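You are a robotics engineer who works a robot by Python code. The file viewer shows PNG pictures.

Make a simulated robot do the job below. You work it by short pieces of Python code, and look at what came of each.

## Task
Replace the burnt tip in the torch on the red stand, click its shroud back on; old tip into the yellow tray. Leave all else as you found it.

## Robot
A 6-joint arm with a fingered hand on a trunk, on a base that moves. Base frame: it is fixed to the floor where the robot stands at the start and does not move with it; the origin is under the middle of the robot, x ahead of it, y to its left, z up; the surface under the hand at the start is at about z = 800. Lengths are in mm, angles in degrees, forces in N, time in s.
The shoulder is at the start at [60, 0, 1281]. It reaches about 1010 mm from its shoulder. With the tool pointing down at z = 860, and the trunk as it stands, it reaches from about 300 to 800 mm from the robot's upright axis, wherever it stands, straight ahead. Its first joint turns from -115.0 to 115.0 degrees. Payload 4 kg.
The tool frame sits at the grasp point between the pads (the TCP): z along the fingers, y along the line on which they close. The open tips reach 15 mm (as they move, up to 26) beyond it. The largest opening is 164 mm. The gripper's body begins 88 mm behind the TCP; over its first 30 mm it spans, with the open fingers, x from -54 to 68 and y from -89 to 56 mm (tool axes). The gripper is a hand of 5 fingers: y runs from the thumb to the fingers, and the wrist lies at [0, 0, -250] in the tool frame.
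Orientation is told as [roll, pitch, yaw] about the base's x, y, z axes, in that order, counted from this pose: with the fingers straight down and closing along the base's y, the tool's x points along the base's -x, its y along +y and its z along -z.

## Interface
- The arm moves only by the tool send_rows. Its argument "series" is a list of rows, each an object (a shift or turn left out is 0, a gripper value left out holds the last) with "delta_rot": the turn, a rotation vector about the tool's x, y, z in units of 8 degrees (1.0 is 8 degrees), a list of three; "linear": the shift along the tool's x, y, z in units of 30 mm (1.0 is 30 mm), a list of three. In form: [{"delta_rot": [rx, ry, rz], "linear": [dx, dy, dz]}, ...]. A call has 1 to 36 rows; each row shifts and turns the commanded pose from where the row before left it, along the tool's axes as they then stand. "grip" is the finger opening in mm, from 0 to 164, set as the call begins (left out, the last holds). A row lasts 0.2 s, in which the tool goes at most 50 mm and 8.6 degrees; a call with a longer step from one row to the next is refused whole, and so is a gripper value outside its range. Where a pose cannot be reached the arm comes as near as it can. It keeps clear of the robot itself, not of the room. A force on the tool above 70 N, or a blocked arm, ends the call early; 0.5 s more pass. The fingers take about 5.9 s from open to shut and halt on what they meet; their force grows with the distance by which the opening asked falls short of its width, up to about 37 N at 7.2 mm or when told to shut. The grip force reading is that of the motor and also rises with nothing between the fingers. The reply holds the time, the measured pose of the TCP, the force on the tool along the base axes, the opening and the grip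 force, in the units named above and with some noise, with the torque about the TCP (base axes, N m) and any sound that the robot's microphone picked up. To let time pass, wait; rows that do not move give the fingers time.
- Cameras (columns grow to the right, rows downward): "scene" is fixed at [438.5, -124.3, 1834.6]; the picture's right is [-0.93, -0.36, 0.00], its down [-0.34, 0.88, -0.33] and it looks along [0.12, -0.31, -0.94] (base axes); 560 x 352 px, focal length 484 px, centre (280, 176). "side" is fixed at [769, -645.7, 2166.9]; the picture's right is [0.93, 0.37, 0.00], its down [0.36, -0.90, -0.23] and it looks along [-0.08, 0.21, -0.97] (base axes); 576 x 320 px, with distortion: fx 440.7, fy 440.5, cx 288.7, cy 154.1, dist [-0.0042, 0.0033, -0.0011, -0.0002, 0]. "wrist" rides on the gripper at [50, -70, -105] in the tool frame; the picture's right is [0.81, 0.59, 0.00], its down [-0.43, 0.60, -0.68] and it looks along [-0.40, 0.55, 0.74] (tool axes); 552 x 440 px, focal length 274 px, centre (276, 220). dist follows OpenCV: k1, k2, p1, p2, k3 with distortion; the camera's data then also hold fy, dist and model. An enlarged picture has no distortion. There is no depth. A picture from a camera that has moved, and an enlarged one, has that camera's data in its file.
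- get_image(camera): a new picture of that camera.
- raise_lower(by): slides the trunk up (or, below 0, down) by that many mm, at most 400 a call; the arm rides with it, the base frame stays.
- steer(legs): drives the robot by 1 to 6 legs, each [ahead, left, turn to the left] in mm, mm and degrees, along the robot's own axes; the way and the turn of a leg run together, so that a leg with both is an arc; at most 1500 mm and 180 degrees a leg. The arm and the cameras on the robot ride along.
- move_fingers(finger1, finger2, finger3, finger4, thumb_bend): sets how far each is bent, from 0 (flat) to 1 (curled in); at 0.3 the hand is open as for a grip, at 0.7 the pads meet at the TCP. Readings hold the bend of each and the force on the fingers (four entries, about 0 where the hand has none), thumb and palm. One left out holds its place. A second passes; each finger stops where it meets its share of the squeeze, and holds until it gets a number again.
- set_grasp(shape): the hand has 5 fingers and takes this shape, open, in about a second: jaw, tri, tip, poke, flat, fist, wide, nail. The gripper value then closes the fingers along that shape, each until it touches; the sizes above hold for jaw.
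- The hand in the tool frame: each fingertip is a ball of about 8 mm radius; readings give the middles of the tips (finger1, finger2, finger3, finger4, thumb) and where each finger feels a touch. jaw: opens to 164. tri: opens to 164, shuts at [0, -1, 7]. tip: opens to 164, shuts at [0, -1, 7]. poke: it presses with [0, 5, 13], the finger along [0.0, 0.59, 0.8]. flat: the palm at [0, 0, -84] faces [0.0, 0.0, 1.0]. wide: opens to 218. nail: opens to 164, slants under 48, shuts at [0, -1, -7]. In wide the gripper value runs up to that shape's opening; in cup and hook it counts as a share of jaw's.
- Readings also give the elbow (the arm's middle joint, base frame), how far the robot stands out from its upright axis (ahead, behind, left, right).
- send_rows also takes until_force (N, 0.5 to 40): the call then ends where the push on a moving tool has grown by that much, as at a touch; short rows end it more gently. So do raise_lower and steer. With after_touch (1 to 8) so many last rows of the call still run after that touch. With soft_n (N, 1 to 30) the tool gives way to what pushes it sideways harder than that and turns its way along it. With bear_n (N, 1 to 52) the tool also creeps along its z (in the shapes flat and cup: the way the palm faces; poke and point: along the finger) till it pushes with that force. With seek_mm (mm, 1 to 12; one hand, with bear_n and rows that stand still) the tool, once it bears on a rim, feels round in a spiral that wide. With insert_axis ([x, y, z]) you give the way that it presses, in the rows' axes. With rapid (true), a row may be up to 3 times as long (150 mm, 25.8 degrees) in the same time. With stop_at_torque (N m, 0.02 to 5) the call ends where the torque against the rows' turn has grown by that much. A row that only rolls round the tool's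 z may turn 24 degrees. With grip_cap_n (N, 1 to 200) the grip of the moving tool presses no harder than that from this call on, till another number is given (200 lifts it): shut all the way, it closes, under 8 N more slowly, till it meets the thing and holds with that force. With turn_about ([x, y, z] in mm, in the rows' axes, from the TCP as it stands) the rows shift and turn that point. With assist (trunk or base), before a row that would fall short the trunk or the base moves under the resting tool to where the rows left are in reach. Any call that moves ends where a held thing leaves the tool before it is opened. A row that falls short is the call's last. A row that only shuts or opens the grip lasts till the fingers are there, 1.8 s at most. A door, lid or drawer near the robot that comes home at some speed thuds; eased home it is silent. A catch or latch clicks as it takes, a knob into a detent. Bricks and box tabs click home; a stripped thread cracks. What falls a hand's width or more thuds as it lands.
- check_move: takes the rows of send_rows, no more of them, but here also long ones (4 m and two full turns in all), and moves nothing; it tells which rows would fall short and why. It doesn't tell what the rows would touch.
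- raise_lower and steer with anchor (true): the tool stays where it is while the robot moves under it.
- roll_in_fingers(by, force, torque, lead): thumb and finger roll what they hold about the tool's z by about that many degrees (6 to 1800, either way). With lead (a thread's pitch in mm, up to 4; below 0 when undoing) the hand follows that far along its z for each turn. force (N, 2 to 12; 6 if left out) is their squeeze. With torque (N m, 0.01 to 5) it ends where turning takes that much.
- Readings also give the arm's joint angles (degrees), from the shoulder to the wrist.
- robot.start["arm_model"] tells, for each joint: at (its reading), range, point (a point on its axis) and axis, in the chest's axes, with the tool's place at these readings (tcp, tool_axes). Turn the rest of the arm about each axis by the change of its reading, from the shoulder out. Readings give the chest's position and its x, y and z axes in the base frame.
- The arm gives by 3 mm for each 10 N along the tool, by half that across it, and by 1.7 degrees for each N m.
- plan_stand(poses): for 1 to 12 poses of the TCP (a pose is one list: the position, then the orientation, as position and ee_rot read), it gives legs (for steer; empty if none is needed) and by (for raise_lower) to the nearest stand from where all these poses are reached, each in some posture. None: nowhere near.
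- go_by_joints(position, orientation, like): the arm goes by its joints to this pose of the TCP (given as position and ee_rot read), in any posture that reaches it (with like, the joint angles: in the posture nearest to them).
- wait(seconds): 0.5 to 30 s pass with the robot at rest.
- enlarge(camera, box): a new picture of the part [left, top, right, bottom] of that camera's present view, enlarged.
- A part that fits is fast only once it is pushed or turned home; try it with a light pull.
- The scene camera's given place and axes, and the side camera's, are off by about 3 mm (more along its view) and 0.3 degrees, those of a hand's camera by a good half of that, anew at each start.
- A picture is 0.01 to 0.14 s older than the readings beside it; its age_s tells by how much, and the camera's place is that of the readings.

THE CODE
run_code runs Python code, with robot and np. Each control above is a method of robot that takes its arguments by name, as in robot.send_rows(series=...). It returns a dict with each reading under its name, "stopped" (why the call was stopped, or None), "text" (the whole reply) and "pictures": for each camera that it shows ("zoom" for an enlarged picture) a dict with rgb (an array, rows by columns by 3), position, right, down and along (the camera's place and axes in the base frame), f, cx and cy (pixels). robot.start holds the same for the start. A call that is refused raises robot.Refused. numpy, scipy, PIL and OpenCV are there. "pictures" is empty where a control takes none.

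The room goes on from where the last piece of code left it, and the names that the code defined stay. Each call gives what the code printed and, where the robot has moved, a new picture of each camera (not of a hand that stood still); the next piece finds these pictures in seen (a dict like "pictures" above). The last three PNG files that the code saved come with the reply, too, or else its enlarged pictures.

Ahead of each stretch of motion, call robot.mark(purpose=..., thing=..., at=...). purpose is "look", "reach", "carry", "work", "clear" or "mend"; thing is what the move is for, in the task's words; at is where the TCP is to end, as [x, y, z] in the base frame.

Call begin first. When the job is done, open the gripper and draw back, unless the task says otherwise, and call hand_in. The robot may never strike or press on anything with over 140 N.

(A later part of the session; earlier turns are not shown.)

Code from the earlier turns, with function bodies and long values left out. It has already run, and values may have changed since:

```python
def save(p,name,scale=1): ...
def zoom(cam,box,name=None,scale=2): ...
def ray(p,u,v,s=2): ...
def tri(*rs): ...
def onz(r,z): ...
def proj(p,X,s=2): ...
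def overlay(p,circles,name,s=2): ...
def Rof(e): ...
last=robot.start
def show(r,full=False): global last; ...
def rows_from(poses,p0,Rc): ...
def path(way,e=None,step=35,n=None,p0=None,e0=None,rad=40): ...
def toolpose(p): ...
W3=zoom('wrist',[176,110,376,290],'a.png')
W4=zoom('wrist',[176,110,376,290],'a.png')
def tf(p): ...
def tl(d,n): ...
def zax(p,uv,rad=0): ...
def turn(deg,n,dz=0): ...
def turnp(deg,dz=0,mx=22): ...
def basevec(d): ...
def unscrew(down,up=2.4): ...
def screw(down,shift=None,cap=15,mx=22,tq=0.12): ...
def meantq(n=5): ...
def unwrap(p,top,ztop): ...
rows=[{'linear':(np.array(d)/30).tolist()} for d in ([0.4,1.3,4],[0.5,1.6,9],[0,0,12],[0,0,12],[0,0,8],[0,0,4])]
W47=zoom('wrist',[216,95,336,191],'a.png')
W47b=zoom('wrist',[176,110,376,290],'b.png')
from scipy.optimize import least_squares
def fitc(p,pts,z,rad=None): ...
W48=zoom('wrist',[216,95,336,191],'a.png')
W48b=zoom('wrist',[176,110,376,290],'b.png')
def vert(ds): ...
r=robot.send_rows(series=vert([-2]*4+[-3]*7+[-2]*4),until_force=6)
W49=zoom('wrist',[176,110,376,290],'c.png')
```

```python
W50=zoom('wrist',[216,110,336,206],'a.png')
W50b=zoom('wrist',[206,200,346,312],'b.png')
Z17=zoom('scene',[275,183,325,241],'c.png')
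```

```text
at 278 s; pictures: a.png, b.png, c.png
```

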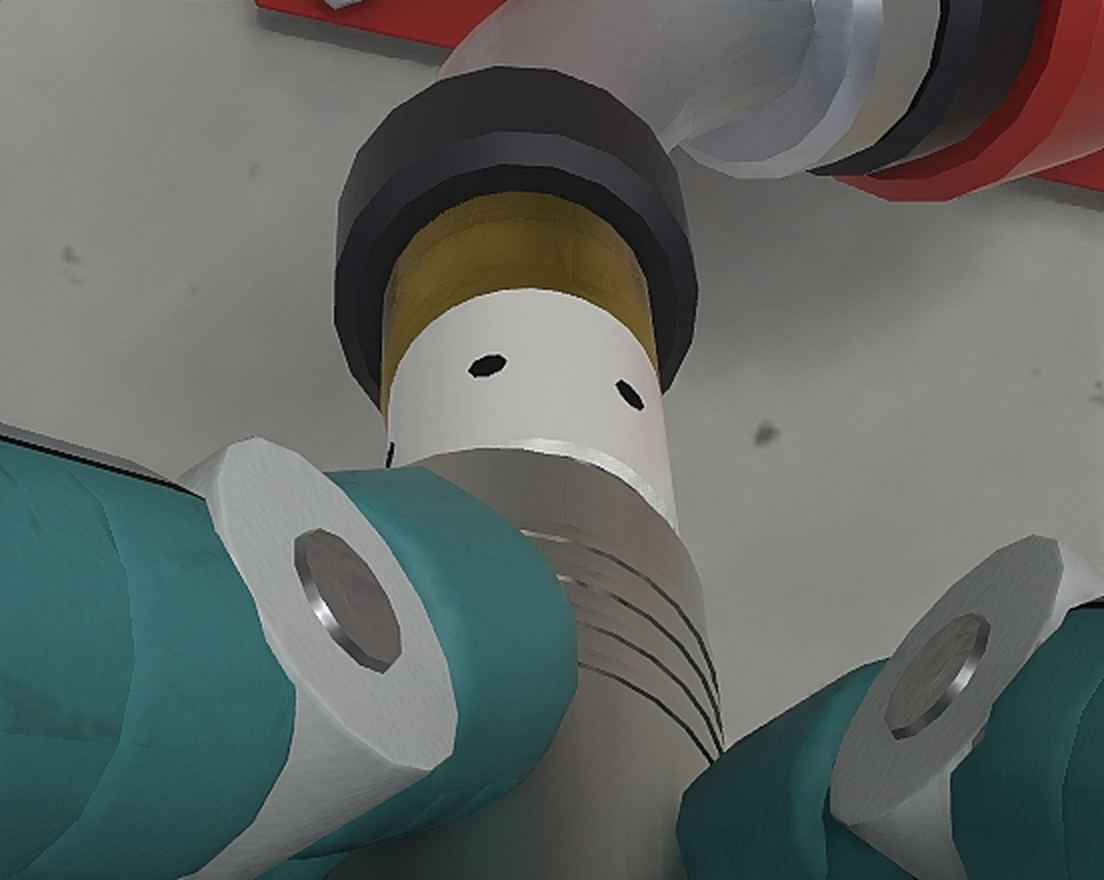

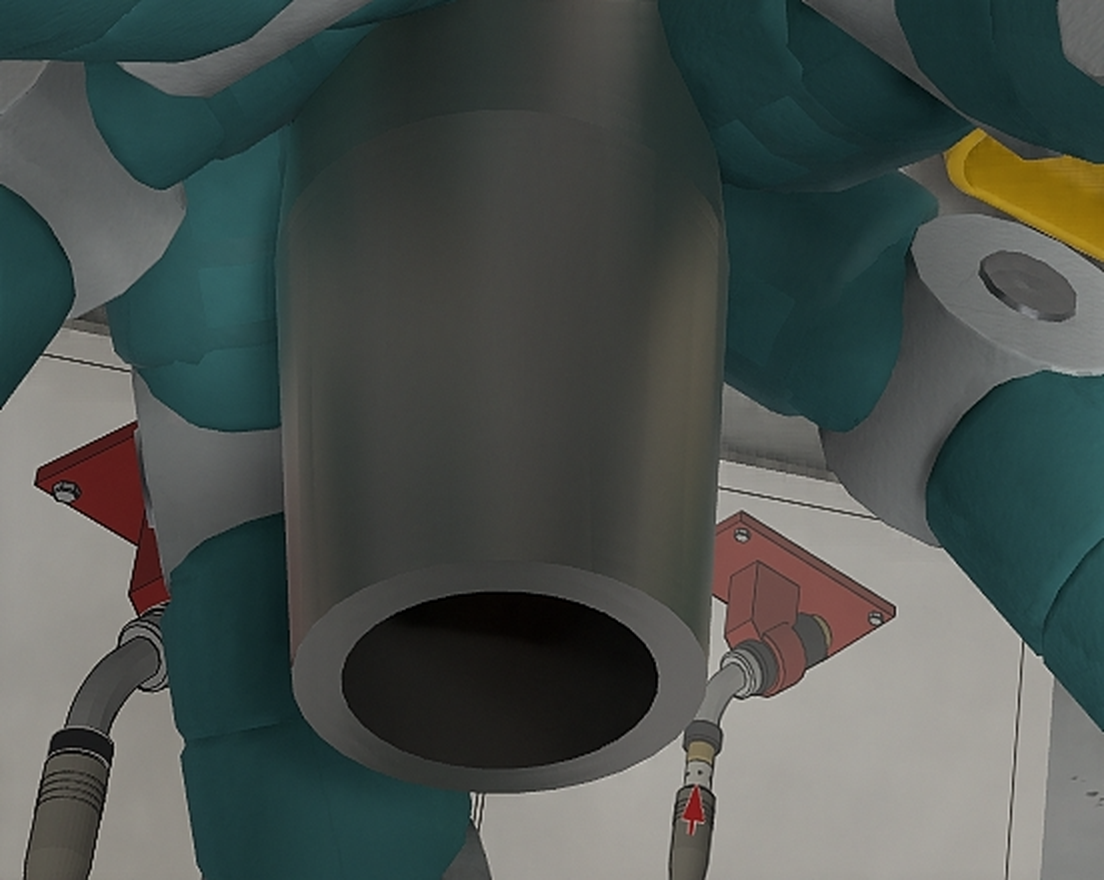

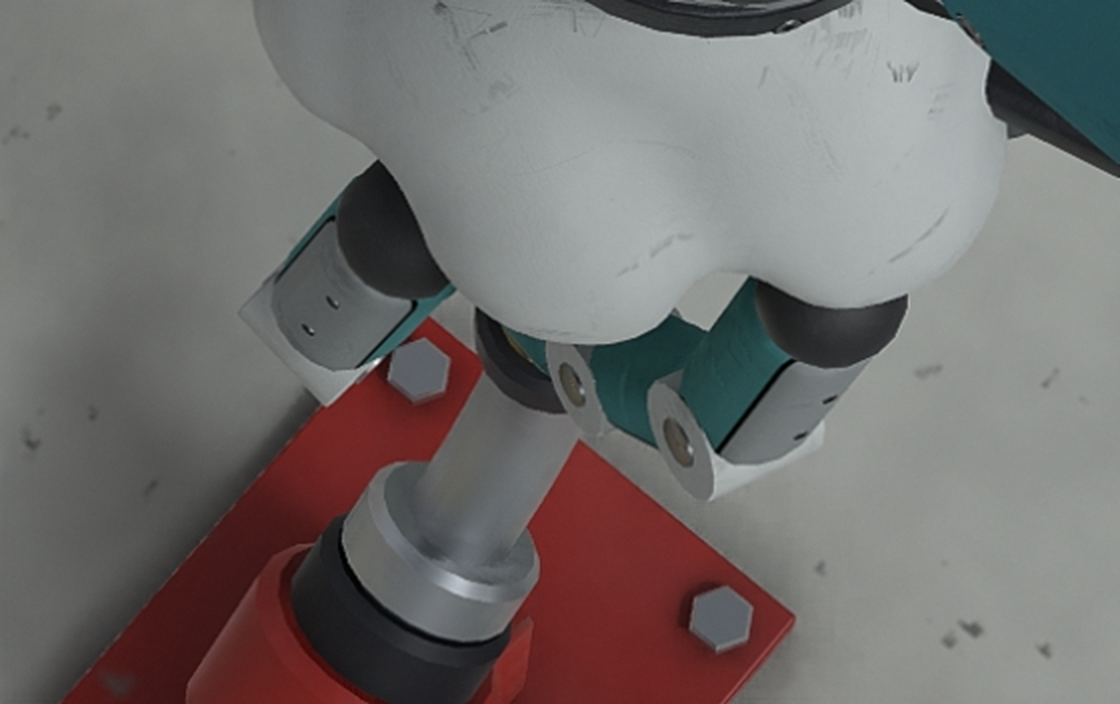

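```python
def resid(p,pts,c,a,rad):
    out=[]
    for q in pts:
        o,d=ray(p,*q);X=o+d*((c-o)@a)/(d@a);out.append(np.linalg.norm(X-c)-rad)
    return out
def fitshroud(pt,tp,pb,bp,L=71,x0=(494,-369,1070,0,0)):
    def f(x):
        a=np.array([x[3],x[4],1.]);a/=np.linalg.norm(a)
        return resid(pt,tp,x[:3],a,7.93)+resid(pb,bp,x[:3]-L*a,a,13.5)
    s=least_squares(f,x0);x=s.x;a=np.array([x[3],x[4],1.]);a/=np.linalg.norm(a)
    return x[:3].round(1),(x[:3]-L*a).round(1),np.abs(s.fun).max().round(2)
def fith(p,pts,z,rad):
    s=least_squares(lambda x:resid(p,pts,np.r_[x,z],np.array([0,0,1.]),rad),[494,-369]);return s.x.round(1),np.abs(s.fun).max().round(2)
print('ref',fitshroud(W3,[(443,750),(638,750),(541,690),(541,812)],W3,[(546,169),(490,183),(605,183),(465,200),(630,202)],x0=(494,-369,1035,0,0)))
print('W48',fitshroud(W48b,[(496,786),(694,779),(597,726),(593,843)],W48,[(386,535),(460,480),(560,459),(620,467),(691,497)]))
print(' collar',fith(W48,[(366,320),(716,312),(540,155),(425,196),(655,196)],961,13.29),'diff',fith(W48,[(419,440),(550,299),(470,325),(640,332)],979,9.25),fith(W48,[(460,472),(500,446),(560,435),(620,449),(672,488)],998,9.25))
print('now',fitshroud(W50b,[(342,680),(658,680),(500,591),(500,768)],W50,[(415,464),(470,449),(505,447),(590,465),(650,505),(680,539)]))
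print(' collar',fith(W50,[(334,300),(698,290),(510,131),(400,173),(630,170)],961,13.29),'diff',fith(W50,[(388,420),(525,288),(445,313),(620,322)],979,9.25),fith(W50,[(500,442),(540,438),(600,452),(650,487),(675,525)],998,9.25))
```

```text
ref (array([ 492.8, -368.4, 1035.2]), array([ 491.8, -368.3,  964.2]), np.float64(0.09))
W48 (array([ 408.8, -367.2, 1144.1]), array([ 449.2, -366. , 1085.8]), np.float64(0.41))
 collar (array([ 492.5, -368.5]), np.float64(0.11)) diff (array([ 490.6, -368.2]), np.float64(0.03)) (array([ 490.3, -368.4]), np.float64(0.11))
now (array([ 493.9, -373.3, 1069.3]), array([ 494. , -371.6,  998.4]), np.float64(0.2))
 collar (array([ 492., -369.]), np.float64(0.14)) diff (array([ 490.1, -368.7]), np.float64(0.06)) (array([ 489.6, -368.8]), np.float64(0.05))
at 278 s; pictures: none, as the robot has not moved
```

```python
robot.mark(purpose='mend',thing='shroud',at=[491.5,-368.5,1032])
r=robot.send_rows(series=path([[491.3,-368.3,1031.5]],[0,0,-60.2],p0=[491.4,-368.4,1025.1],e0=[2.5,0.9,-60.3],n=4)+[{},{}],grip=18,grip_cap_n=12);show(r,True)
W51=zoom('wrist',[216,105,336,201],'a.png');print(toolpose(W51))
W51b=zoom('wrist',[206,200,346,312],'b.png')
```

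```text
clock: 279.6
position: [490.6, -370.6, 1030.5]
ee_rot: [0.3, -0.5, -59.8]
contact_force: [-2.9, -1.8, -0.4]
mean force: [-2.16, -2.59, -1.39]
wrist_torque: [-0.03, 0.06, 0.0]
gripper_width: 23.2
grip_force: 12.5
shape: jaw
bend: [0.71, 0.62, 0.71, 0.7, 0.66]
finger forces: [0.1, 16.9, 13.0, 7.6, 0.0, 0.1]
fingertips: [[9.3, -7.1, 1.8], [18.6, 15.3, 7.3], [-15.1, 3.0, 1.2], [-11.0, -3.9, 2.4], [0.1, -9.6, 2.4]]
touch: [-, [14.2, 13.4, 6.8], [-11.4, 5.1, 4.1], [-6.6, -1.9, 3.7], -]
joint angles: [40.8, 37.9, 0.0, 96.3, 0.1, 45.1, -71.0]
elbow: [248.2, -161.2, 1535.2]
joints allow a turn about the tool's z of: [240.0, -100.0]
trunk travel left (down, up): [-809.0, 181.0]
robot x, y, heading: [-1.7, 2.8, 0.1]
stands out: [552.0, 308.0, 308.0, 433.0]
chest position: [1.7, -1.1, 1281.8]
chest axes: [[1.0, -0.0001, -0.001], [0.0001, 1.0, 0.001], [0.001, -0.001, 1.0]]
(array([ 491.7, -369.6, 1028.5]), array([  0.32,  -0.6 , -59.92]))
at 280 s; pictures: scene, wrist, side, a.png, b.png
```

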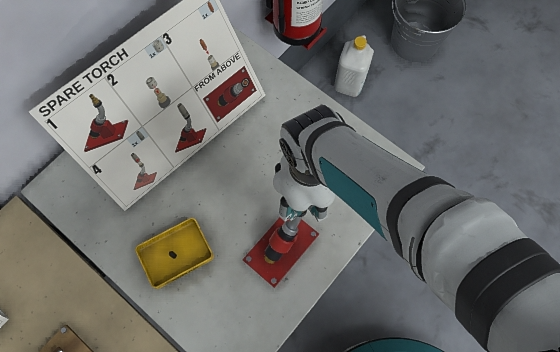

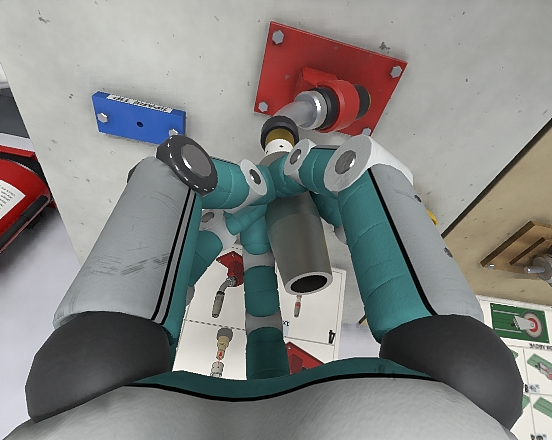

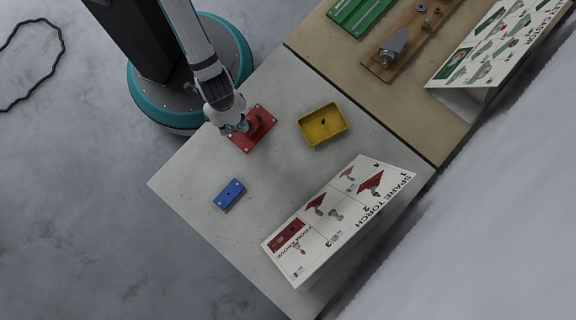

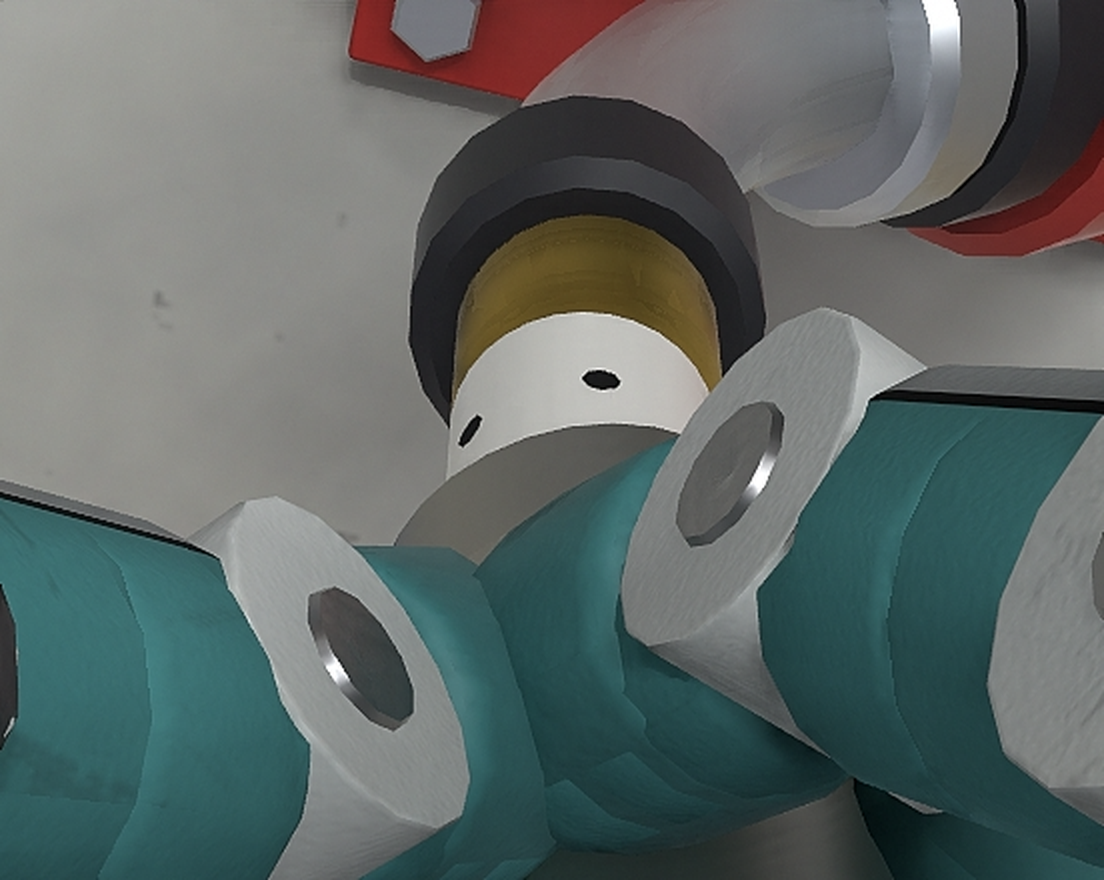

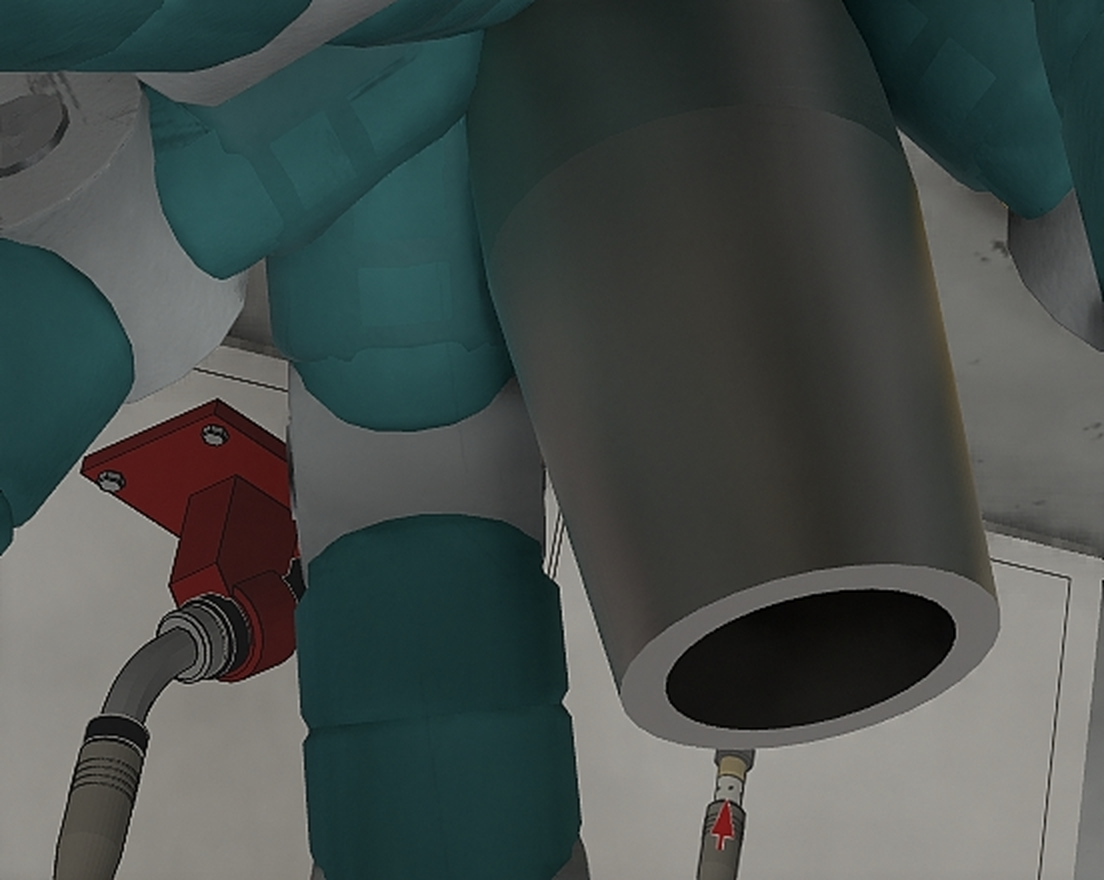

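```python
r=robot.send_rows(series=[{}],grip=50);show(r,True)
W52=zoom('wrist',[166,105,386,305],'a.png');print(toolpose(W52))
```

```text
clock: 281.7
position: [490.2, -371.0, 1030.3]
ee_rot: [0.5, -0.5, -59.9]
contact_force: [-0.4, 0.1, -0.4]
mean force: [-0.42, -0.18, -0.37]
wrist_torque: [-0.02, 0.0, 0.01]
gripper_width: 51.1
grip_force: 0.0
shape: jaw
bend: [0.58, 0.58, 0.57, 0.59, 0.58]
finger forces: [0.0, 0.0, 0.0, 0.0, 0.0, 0.0]
fingertips: [[32.4, -9.2, 6.1], [19.5, 26.4, 6.5], [-21.8, 27.2, 7.0], [-29.6, -9.4, 6.5], [-0.2, -34.4, 6.9]]
joint angles: [41.0, 37.9, 0.0, 96.4, 0.4, 45.0, -71.4]
elbow: [248.2, -161.2, 1535.2]
joints allow a turn about the tool's z of: [240.0, -100.0]
trunk travel left (down, up): [-809.0, 181.0]
robot x, y, heading: [-1.6, 2.8, 0.1]
stands out: [565.0, 308.0, 308.0, 444.0]
chest position: [2.2, -0.7, 1281.8]
chest axes: [[1.0, 0.0, -0.0013], [0.0, 1.0, 0.0006], [0.0013, -0.0006, 1.0]]
(array([ 491.5, -370.8, 1030.3]), array([  0.45,  -0.61, -59.86]))
at 282 s; pictures: scene, wrist, side, a.png
```

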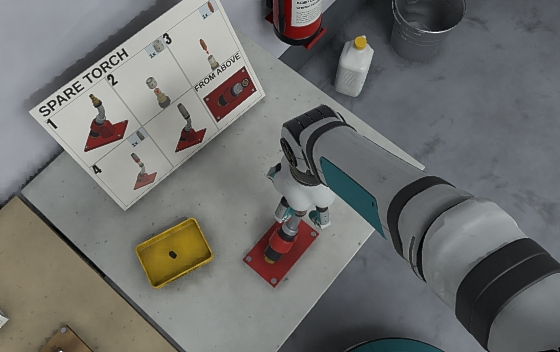

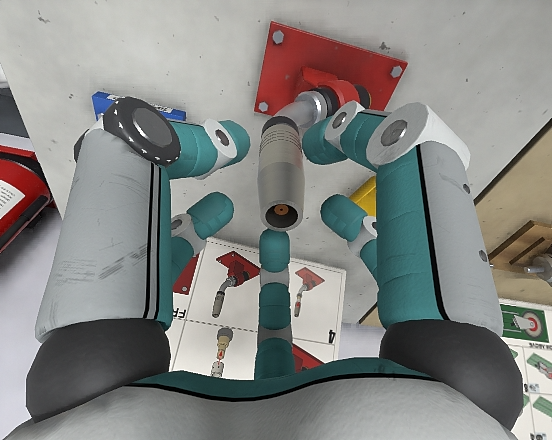

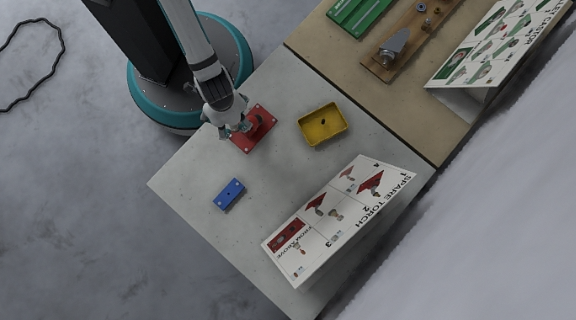

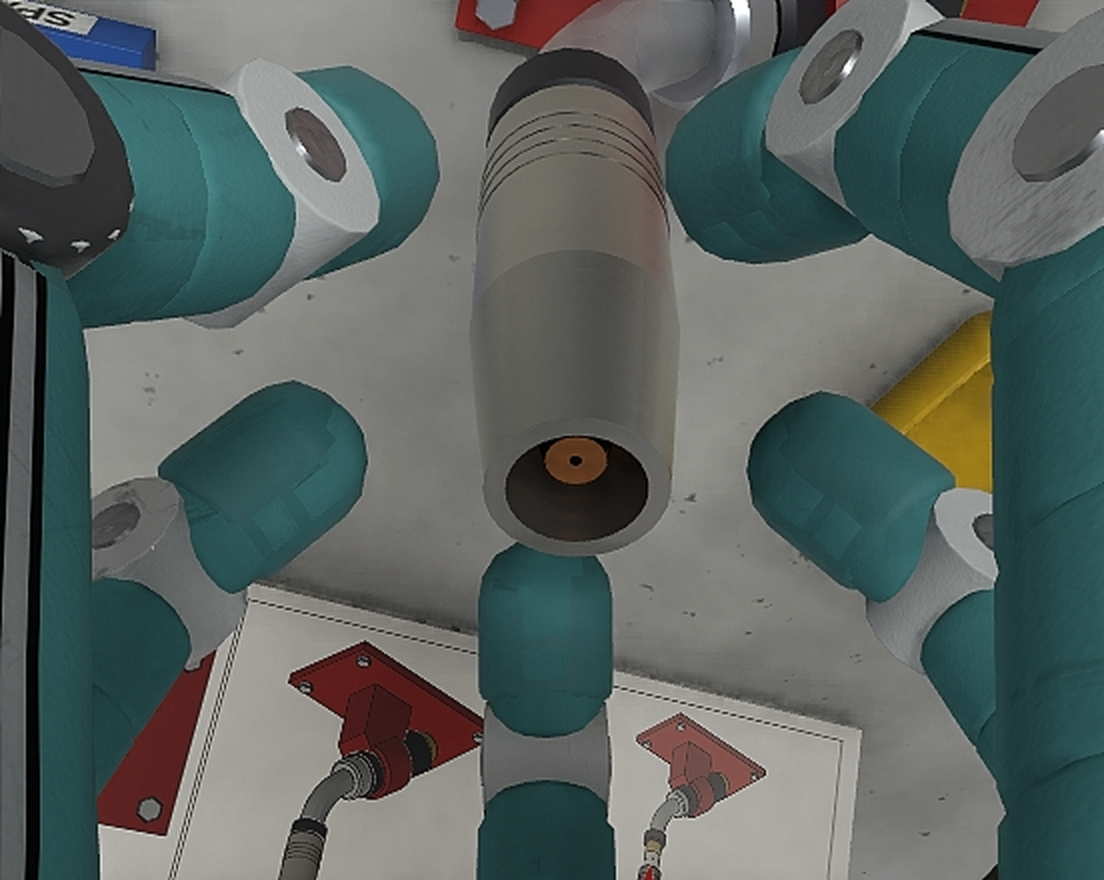

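```python
robot.mark(purpose='reach',thing='shroud',at=[493.3,-368.5,1001])
r=robot.send_rows(series=path([[493.3,-368.7,1000.5]],[0,0,-60],p0=[491.2,-369.7,1030.5],e0=[0.2,-0.3,-60],n=4),grip=38);show(r)
W53=zoom('wrist',[176,110,376,290],'a.png');print(toolpose(W53))
```

```text
{'stopped': None, 'clock': 283.2, 'position': [494.7, -368.7, 1001.6], 'ee_rot': [-0.1, -0.4, -59.8], 'contact_force': [0.0, -0.1, 1.0], 'wrist_torque': [0.0, -0.01, 0.01], 'gripper_width': 37.3, 'grip_force': 0.1}
(array([ 495.3, -367.4, 1000.6]), array([-1.000e-02, -4.500e-01, -5.983e+01]))
at 283 s; pictures: scene, wrist, side, a.png
```

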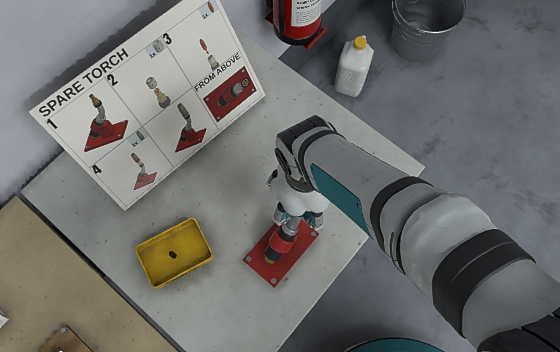

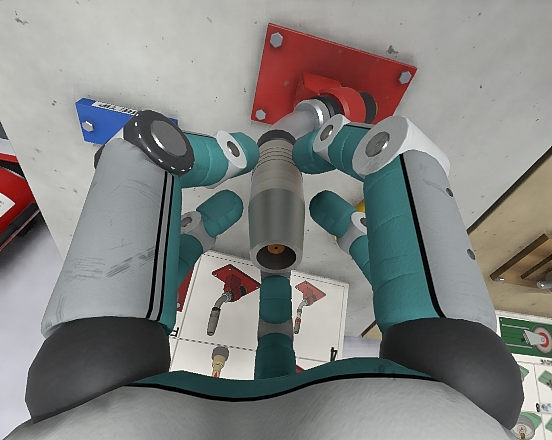

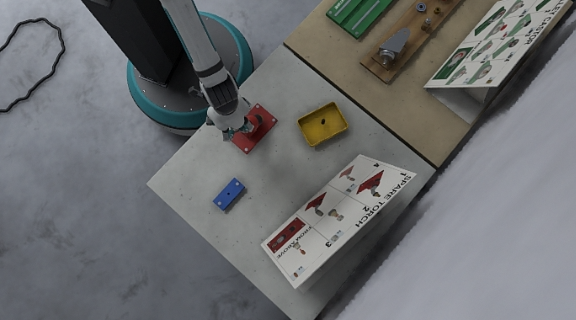

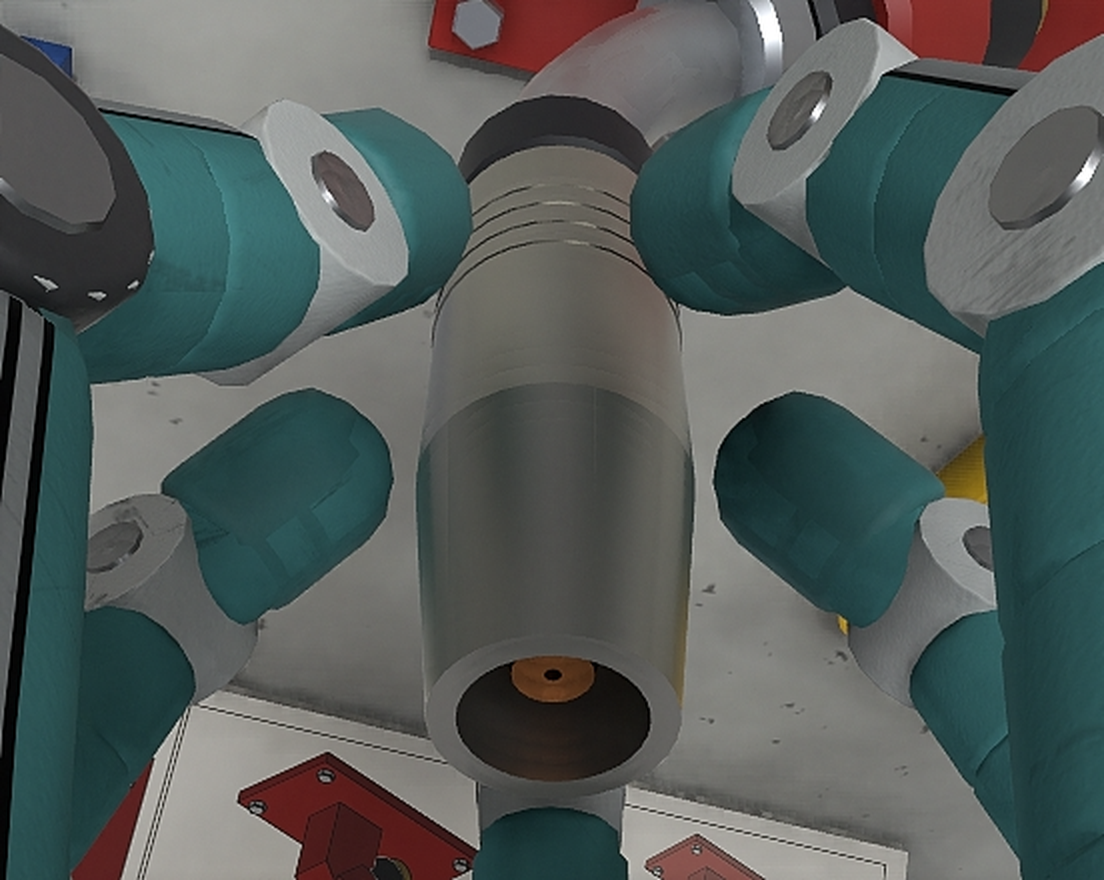

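```python
r=robot.send_rows(series=[{'linear':[0.45/30,-1.15/30,0]}]+[{}]*6,grip=18,grip_cap_n=20);show(r);print(r.get('mean force'),r['finger forces'],r['fingertips'],r.get('heard'))
W54=zoom('wrist',[176,110,376,290],'a.png');print(toolpose(W54))
robot.mark(purpose='work',thing='shroud',at=[493.3,-368.5,997])
r=robot.send_rows(series=vert([-1.5]*9),until_force=28);show(r,True)
W55=zoom('wrist',[176,110,376,290],'b.png');print(toolpose(W55))
```

```text
{'stopped': None, 'clock': 284.8, 'position': [492.9, -369.0, 999.0], 'ee_rot': [-0.1, -0.4, -59.8], 'contact_force': [1.5, 0.3, -0.2], 'wrist_torque': [-0.01, -0.04, -0.04], 'gripper_width': 23.5, 'grip_force': 13.8}
[0.66, 0.19, 0.13] [11.9, 12.0, 12.2, 12.7, 11.5, 0.0] [[17.4, -4.6, 5.8], [11.2, 15.2, 5.5], [-10.8, 16.3, 6.2], [-16.9, -5.6, 7.0], [0.0, -18.2, 5.2]] None
(array([ 493. , -368.1,  999.6]), array([-4.000e-02, -5.100e-01, -5.998e+01]))
clock: 286.9
position: [494.0, -368.6, 998.5]
ee_rot: [0.0, -0.4, -59.9]
contact_force: [0.0, 2.2, 19.8]
wrist_torque: [0.03, 0.04, 0.01]
gripper_width: 25.0
grip_force: 20.1
shape: jaw
bend: [0.66, 0.66, 0.65, 0.66, 0.64]
finger forces: [20.8, 20.5, 19.8, 20.0, 20.0, 0.1]
fingertips: [[16.2, -5.2, 5.6], [11.7, 14.9, 5.3], [-9.7, 15.1, 4.7], [-16.5, -5.9, 4.5], [-0.8, -17.4, 4.9]]
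touch: [[11.7, -4.4, 5.1], [8.2, 10.3, 5.4], [-8.1, 11.1, 5.1], [-12.0, -4.0, 4.8], [1.2, -12.6, 4.9]]
joint angles: [40.5, 42.0, 0.0, 95.2, 0.0, 42.4, -70.6]
elbow: [261.9, -171.8, 1516.0]
joints allow a turn about the tool's z of: [240.0, -100.0]
trunk travel left (down, up): [-809.0, 181.0]
robot x, y, heading: [-1.6, 2.8, 0.1]
stands out: [558.0, 308.0, 308.0, 433.0]
chest position: [0.7, 0.0, 1280.2]
chest axes: [[1.0, 0.0, -0.0002], [0.0, 1.0, -0.0006], [0.0002, 0.0006, 1.0]]
heard: snap
(array([ 493.7, -368.9,  997.8]), array([  0.11,  -0.5 , -59.9 ]))
at 287 s; pictures: scene, wrist, side, a.png, b.png
```

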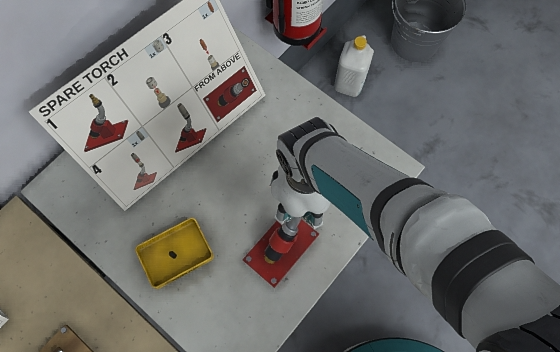

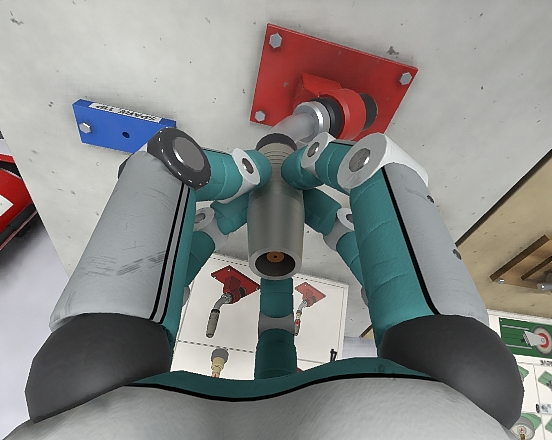

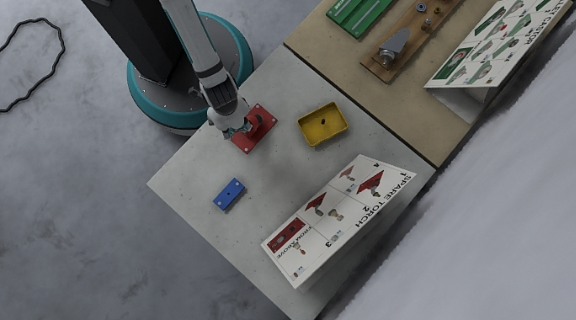

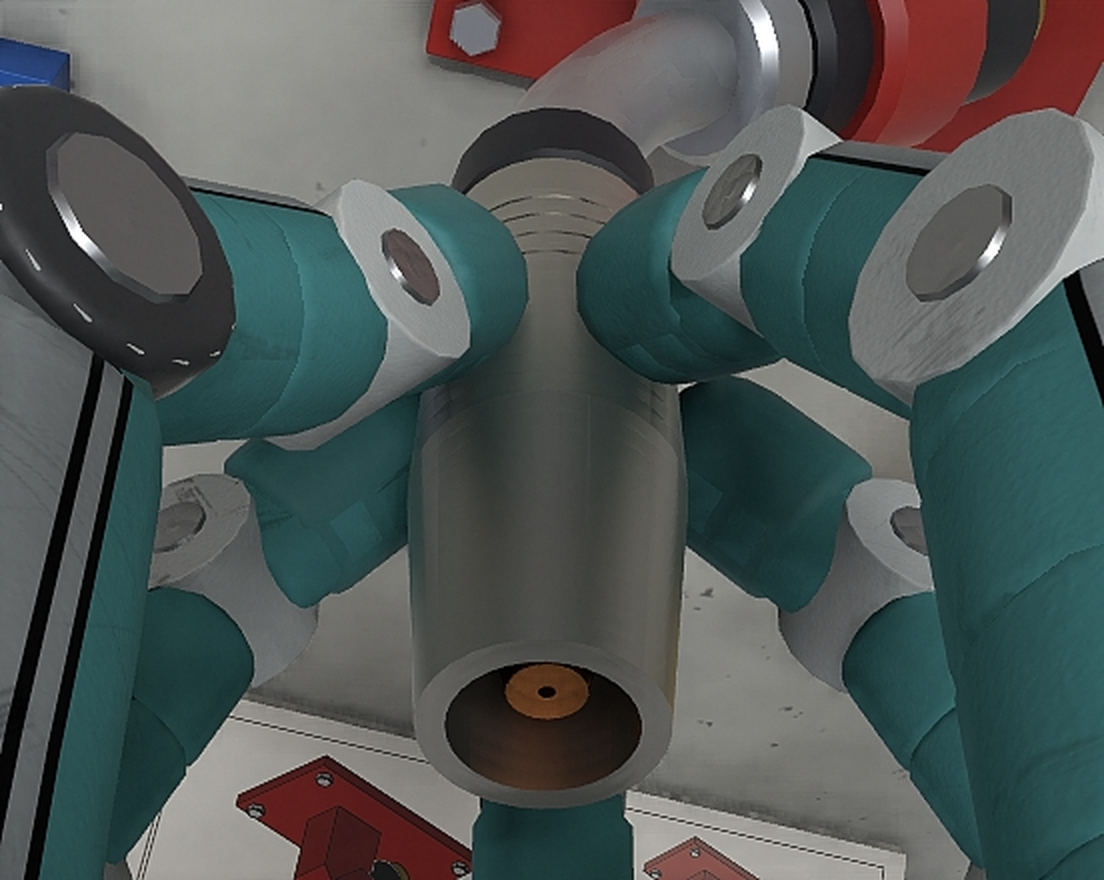

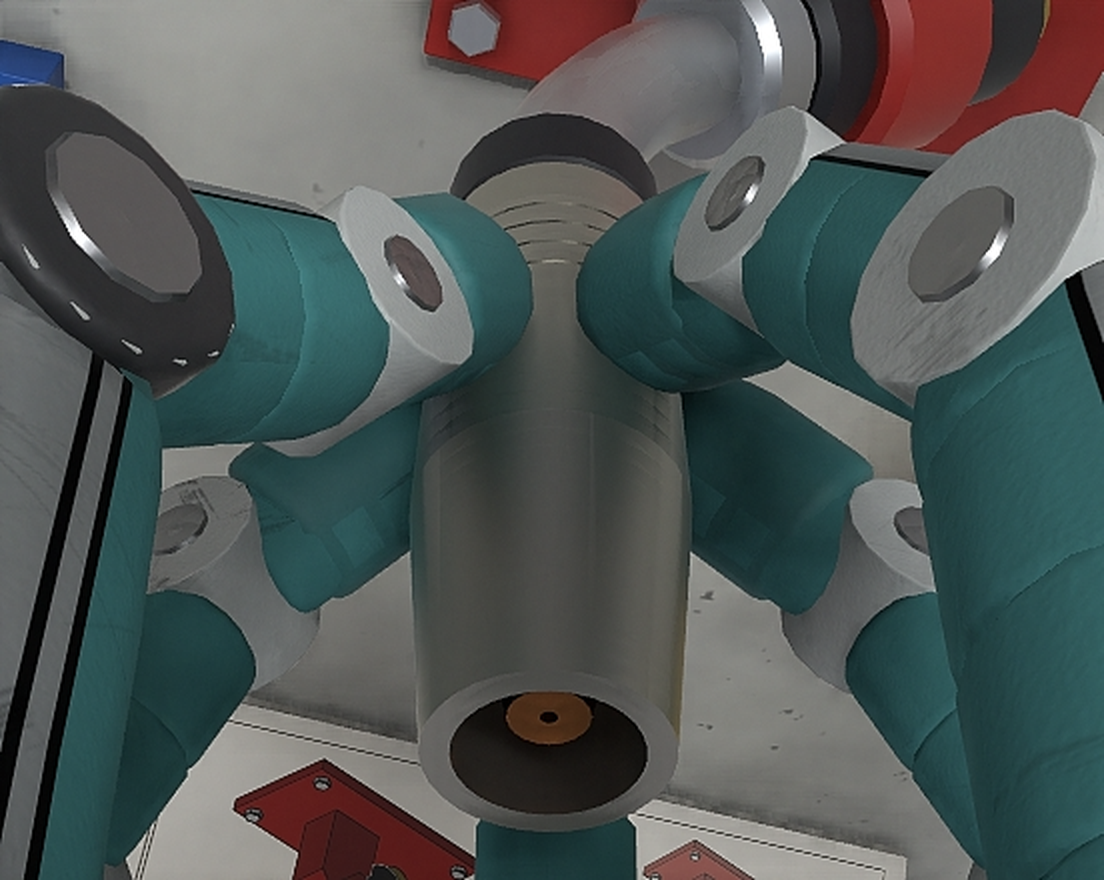

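```python
r=robot.send_rows(series=vert([3,3,3,2.5,1.5,1])+[{},{},{}]);show(r);print(r.get('mean force'),r.get('heard'))
if r['mean force'][2]>-3 and not r.get('heard'):
    r=robot.send_rows(series=vert([0.6,0.6])+[{},{},{}]);show(r);print(r.get('mean force'),r.get('heard'))
W56=zoom('wrist',[176,110,376,290],'b.png');print(toolpose(W56))
```

```text
{'stopped': None, 'clock': 288.8, 'position': [493.6, -369.4, 998.3], 'ee_rot': [0.1, 0.1, -59.8], 'contact_force': [4.0, 0.5, -5.5], 'wrist_torque': [-0.05, -0.02, 0.05], 'gripper_width': 25.0, 'grip_force': 20.4}
[3.26, -0.21, -5.25] None
(array([ 494.8, -368.7,  997.7]), array([  0.09,  -0.09, -59.91]))
at 289 s; pictures: scene, wrist, side, b.png
```

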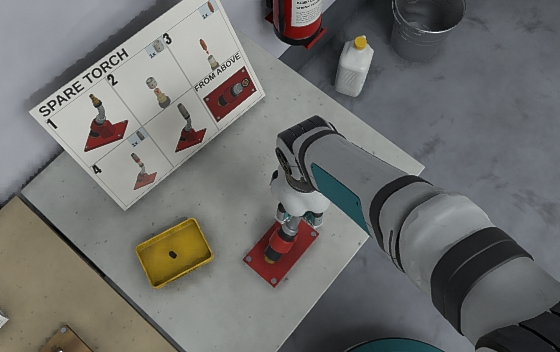

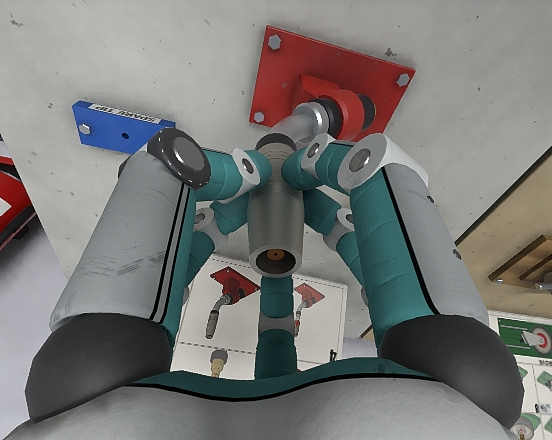

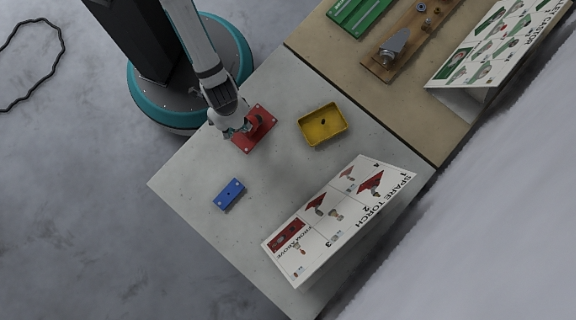

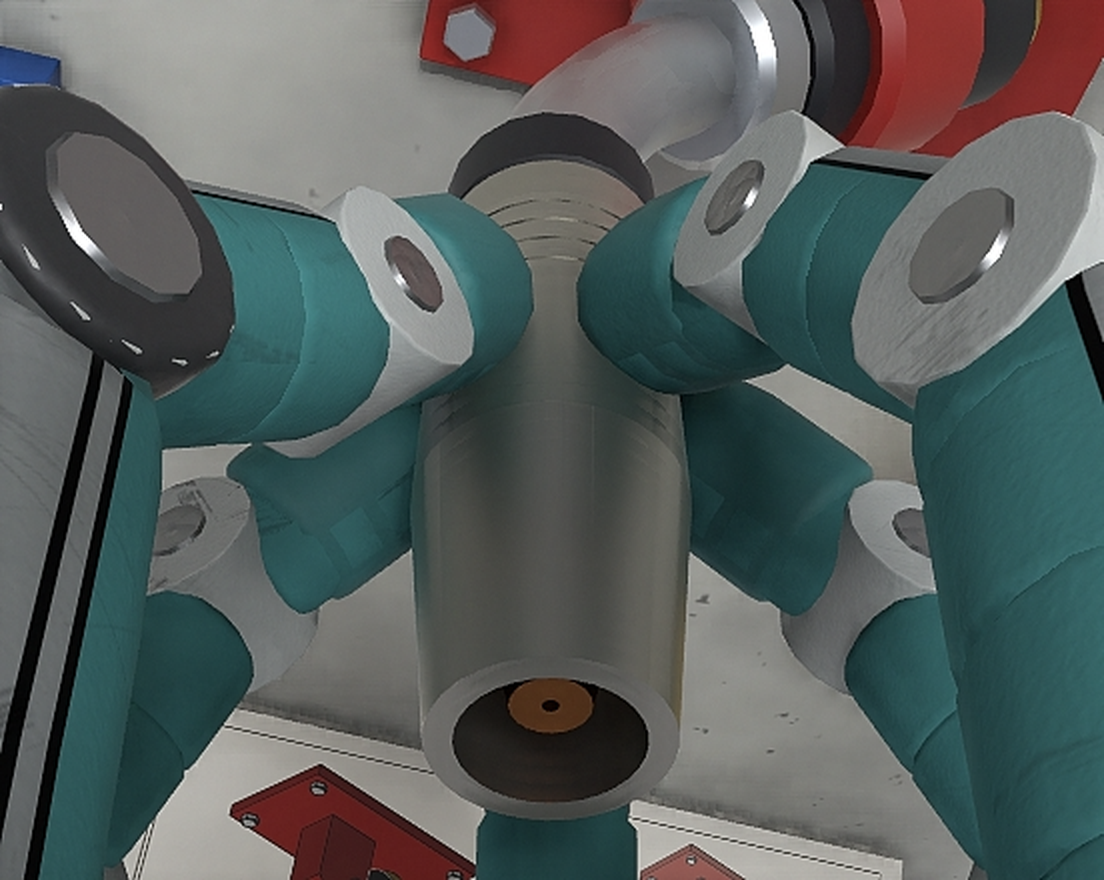

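```python
robot.mark(purpose='clear',thing='shroud',at=[410,-322,1223])
r=robot.send_rows(series=[{}],grip=52,grip_cap_n=200) if False else robot.send_rows(series=[{}],grip=52);show(r);print(r.get('heard'),r['finger forces'])
assert r['gripper_width']>42
r=robot.send_rows(series=path([[493.5,-369,1140],[410,-322,1223]],[0,0,-60],n=18,rad=50),grip=164);show(r);print(r.get('heard'))
F1=zoom('scene',[275,183,325,241],'a.png');F2=zoom('side',[222,100,282,156],'b.png');F3=zoom('scene',[125,205,225,300],'c.png')
```

```text
{'stopped': None, 'clock': 291.1, 'position': [493.3, -369.5, 997.8], 'ee_rot': [0.1, 0.0, -59.8], 'contact_force': [-0.4, -0.9, -0.4], 'wrist_torque': [-0.05, -0.02, 0.01], 'gripper_width': 51.8, 'grip_force': 0.0}
None [0.0, 0.0, 0.1, 0.0, 0.1, 0.0]
{'stopped': None, 'clock': 294.9, 'position': [409.8, -321.6, 1224.6], 'ee_rot': [0.0, -0.1, -60.2], 'contact_force': [-0.4, -0.3, 0.8], 'wrist_torque': [-0.02, 0.0, -0.05], 'gripper_width': 163.9, 'grip_force': 0.0}
None
at 295 s; pictures: scene, wrist, side, a.png, b.png, c.png
```

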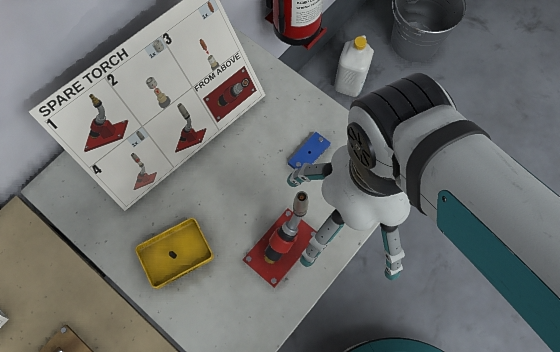

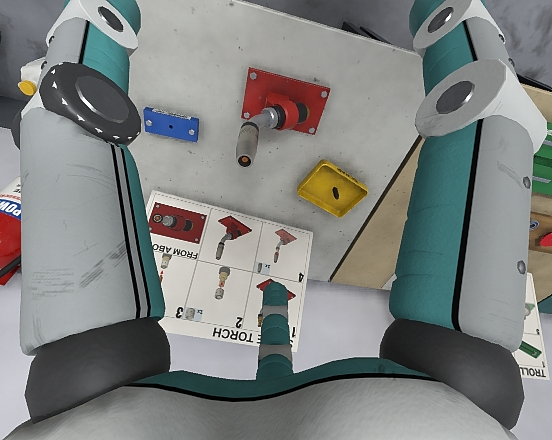

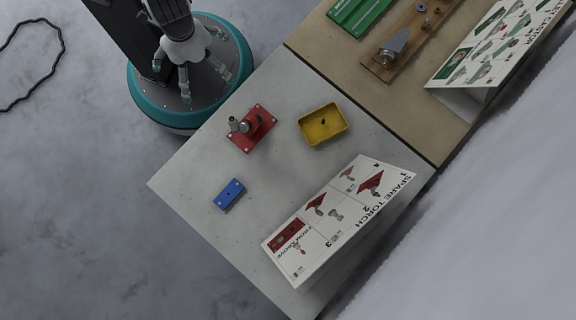

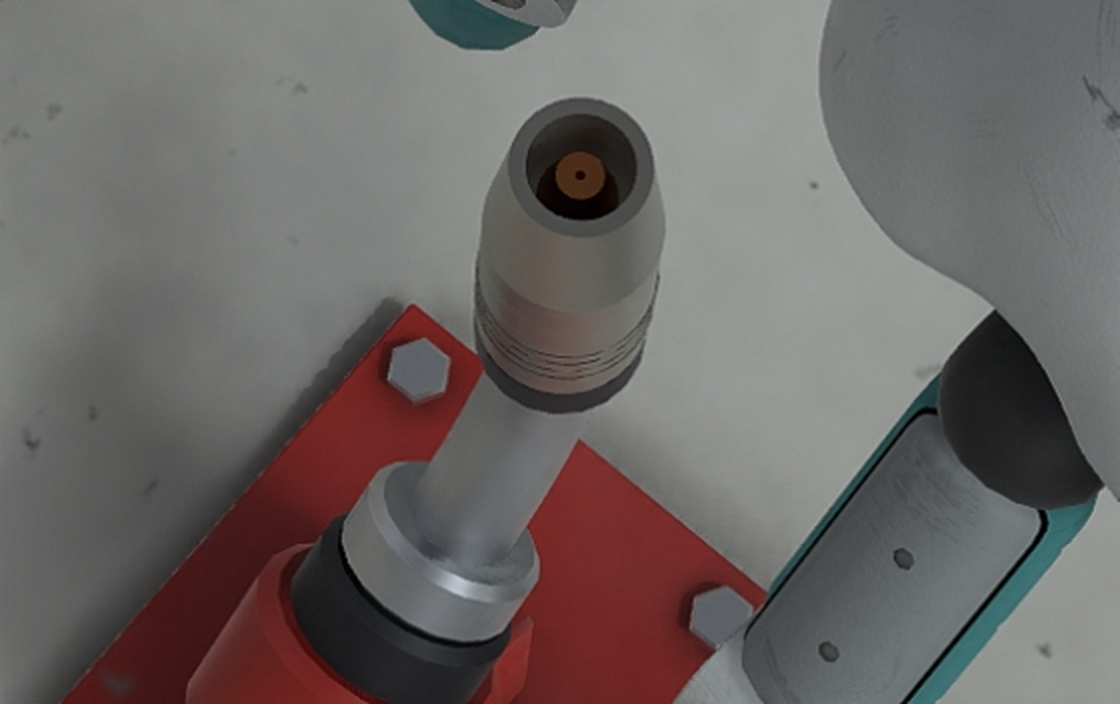

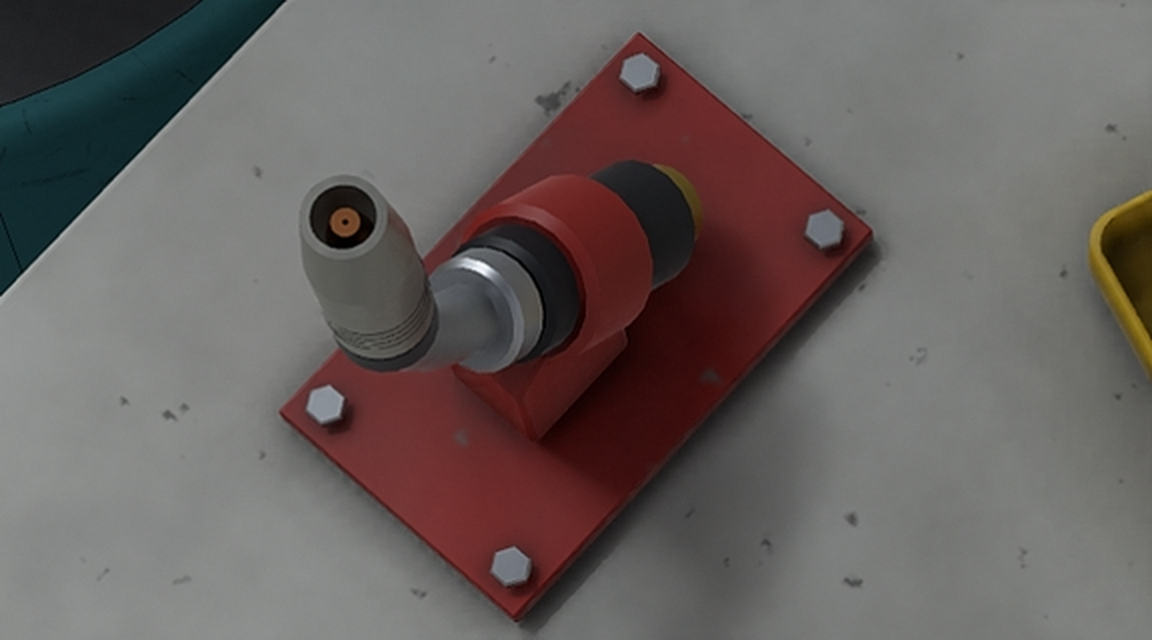

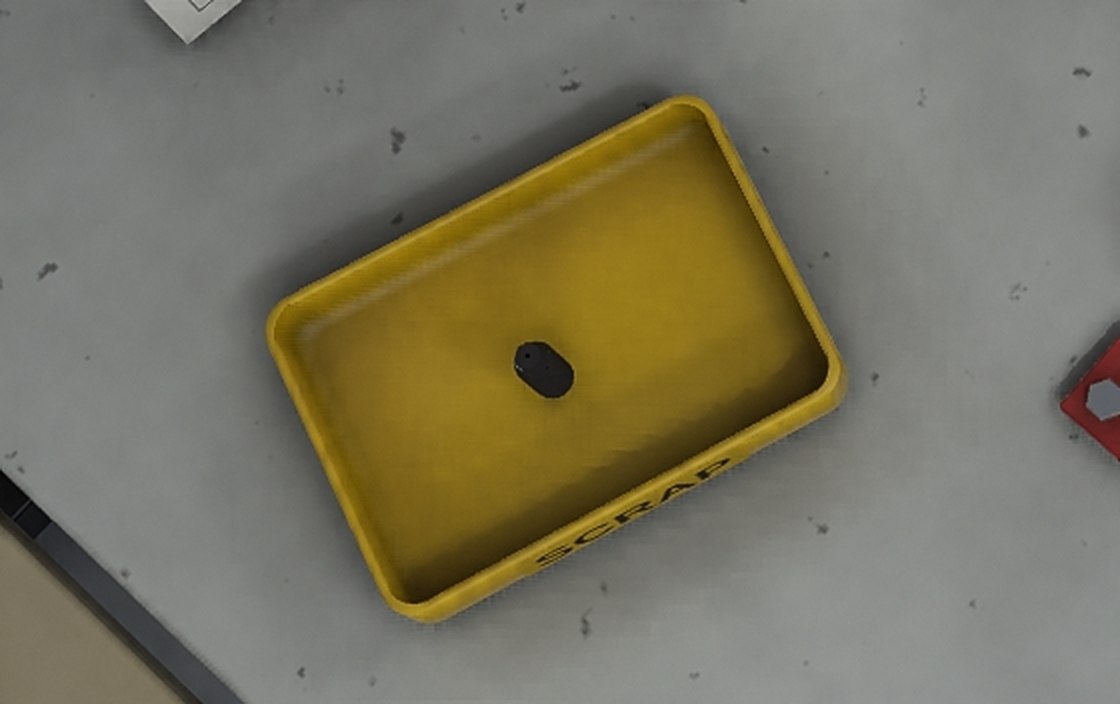

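Request:
hand_in()

```text
Handed in.
```

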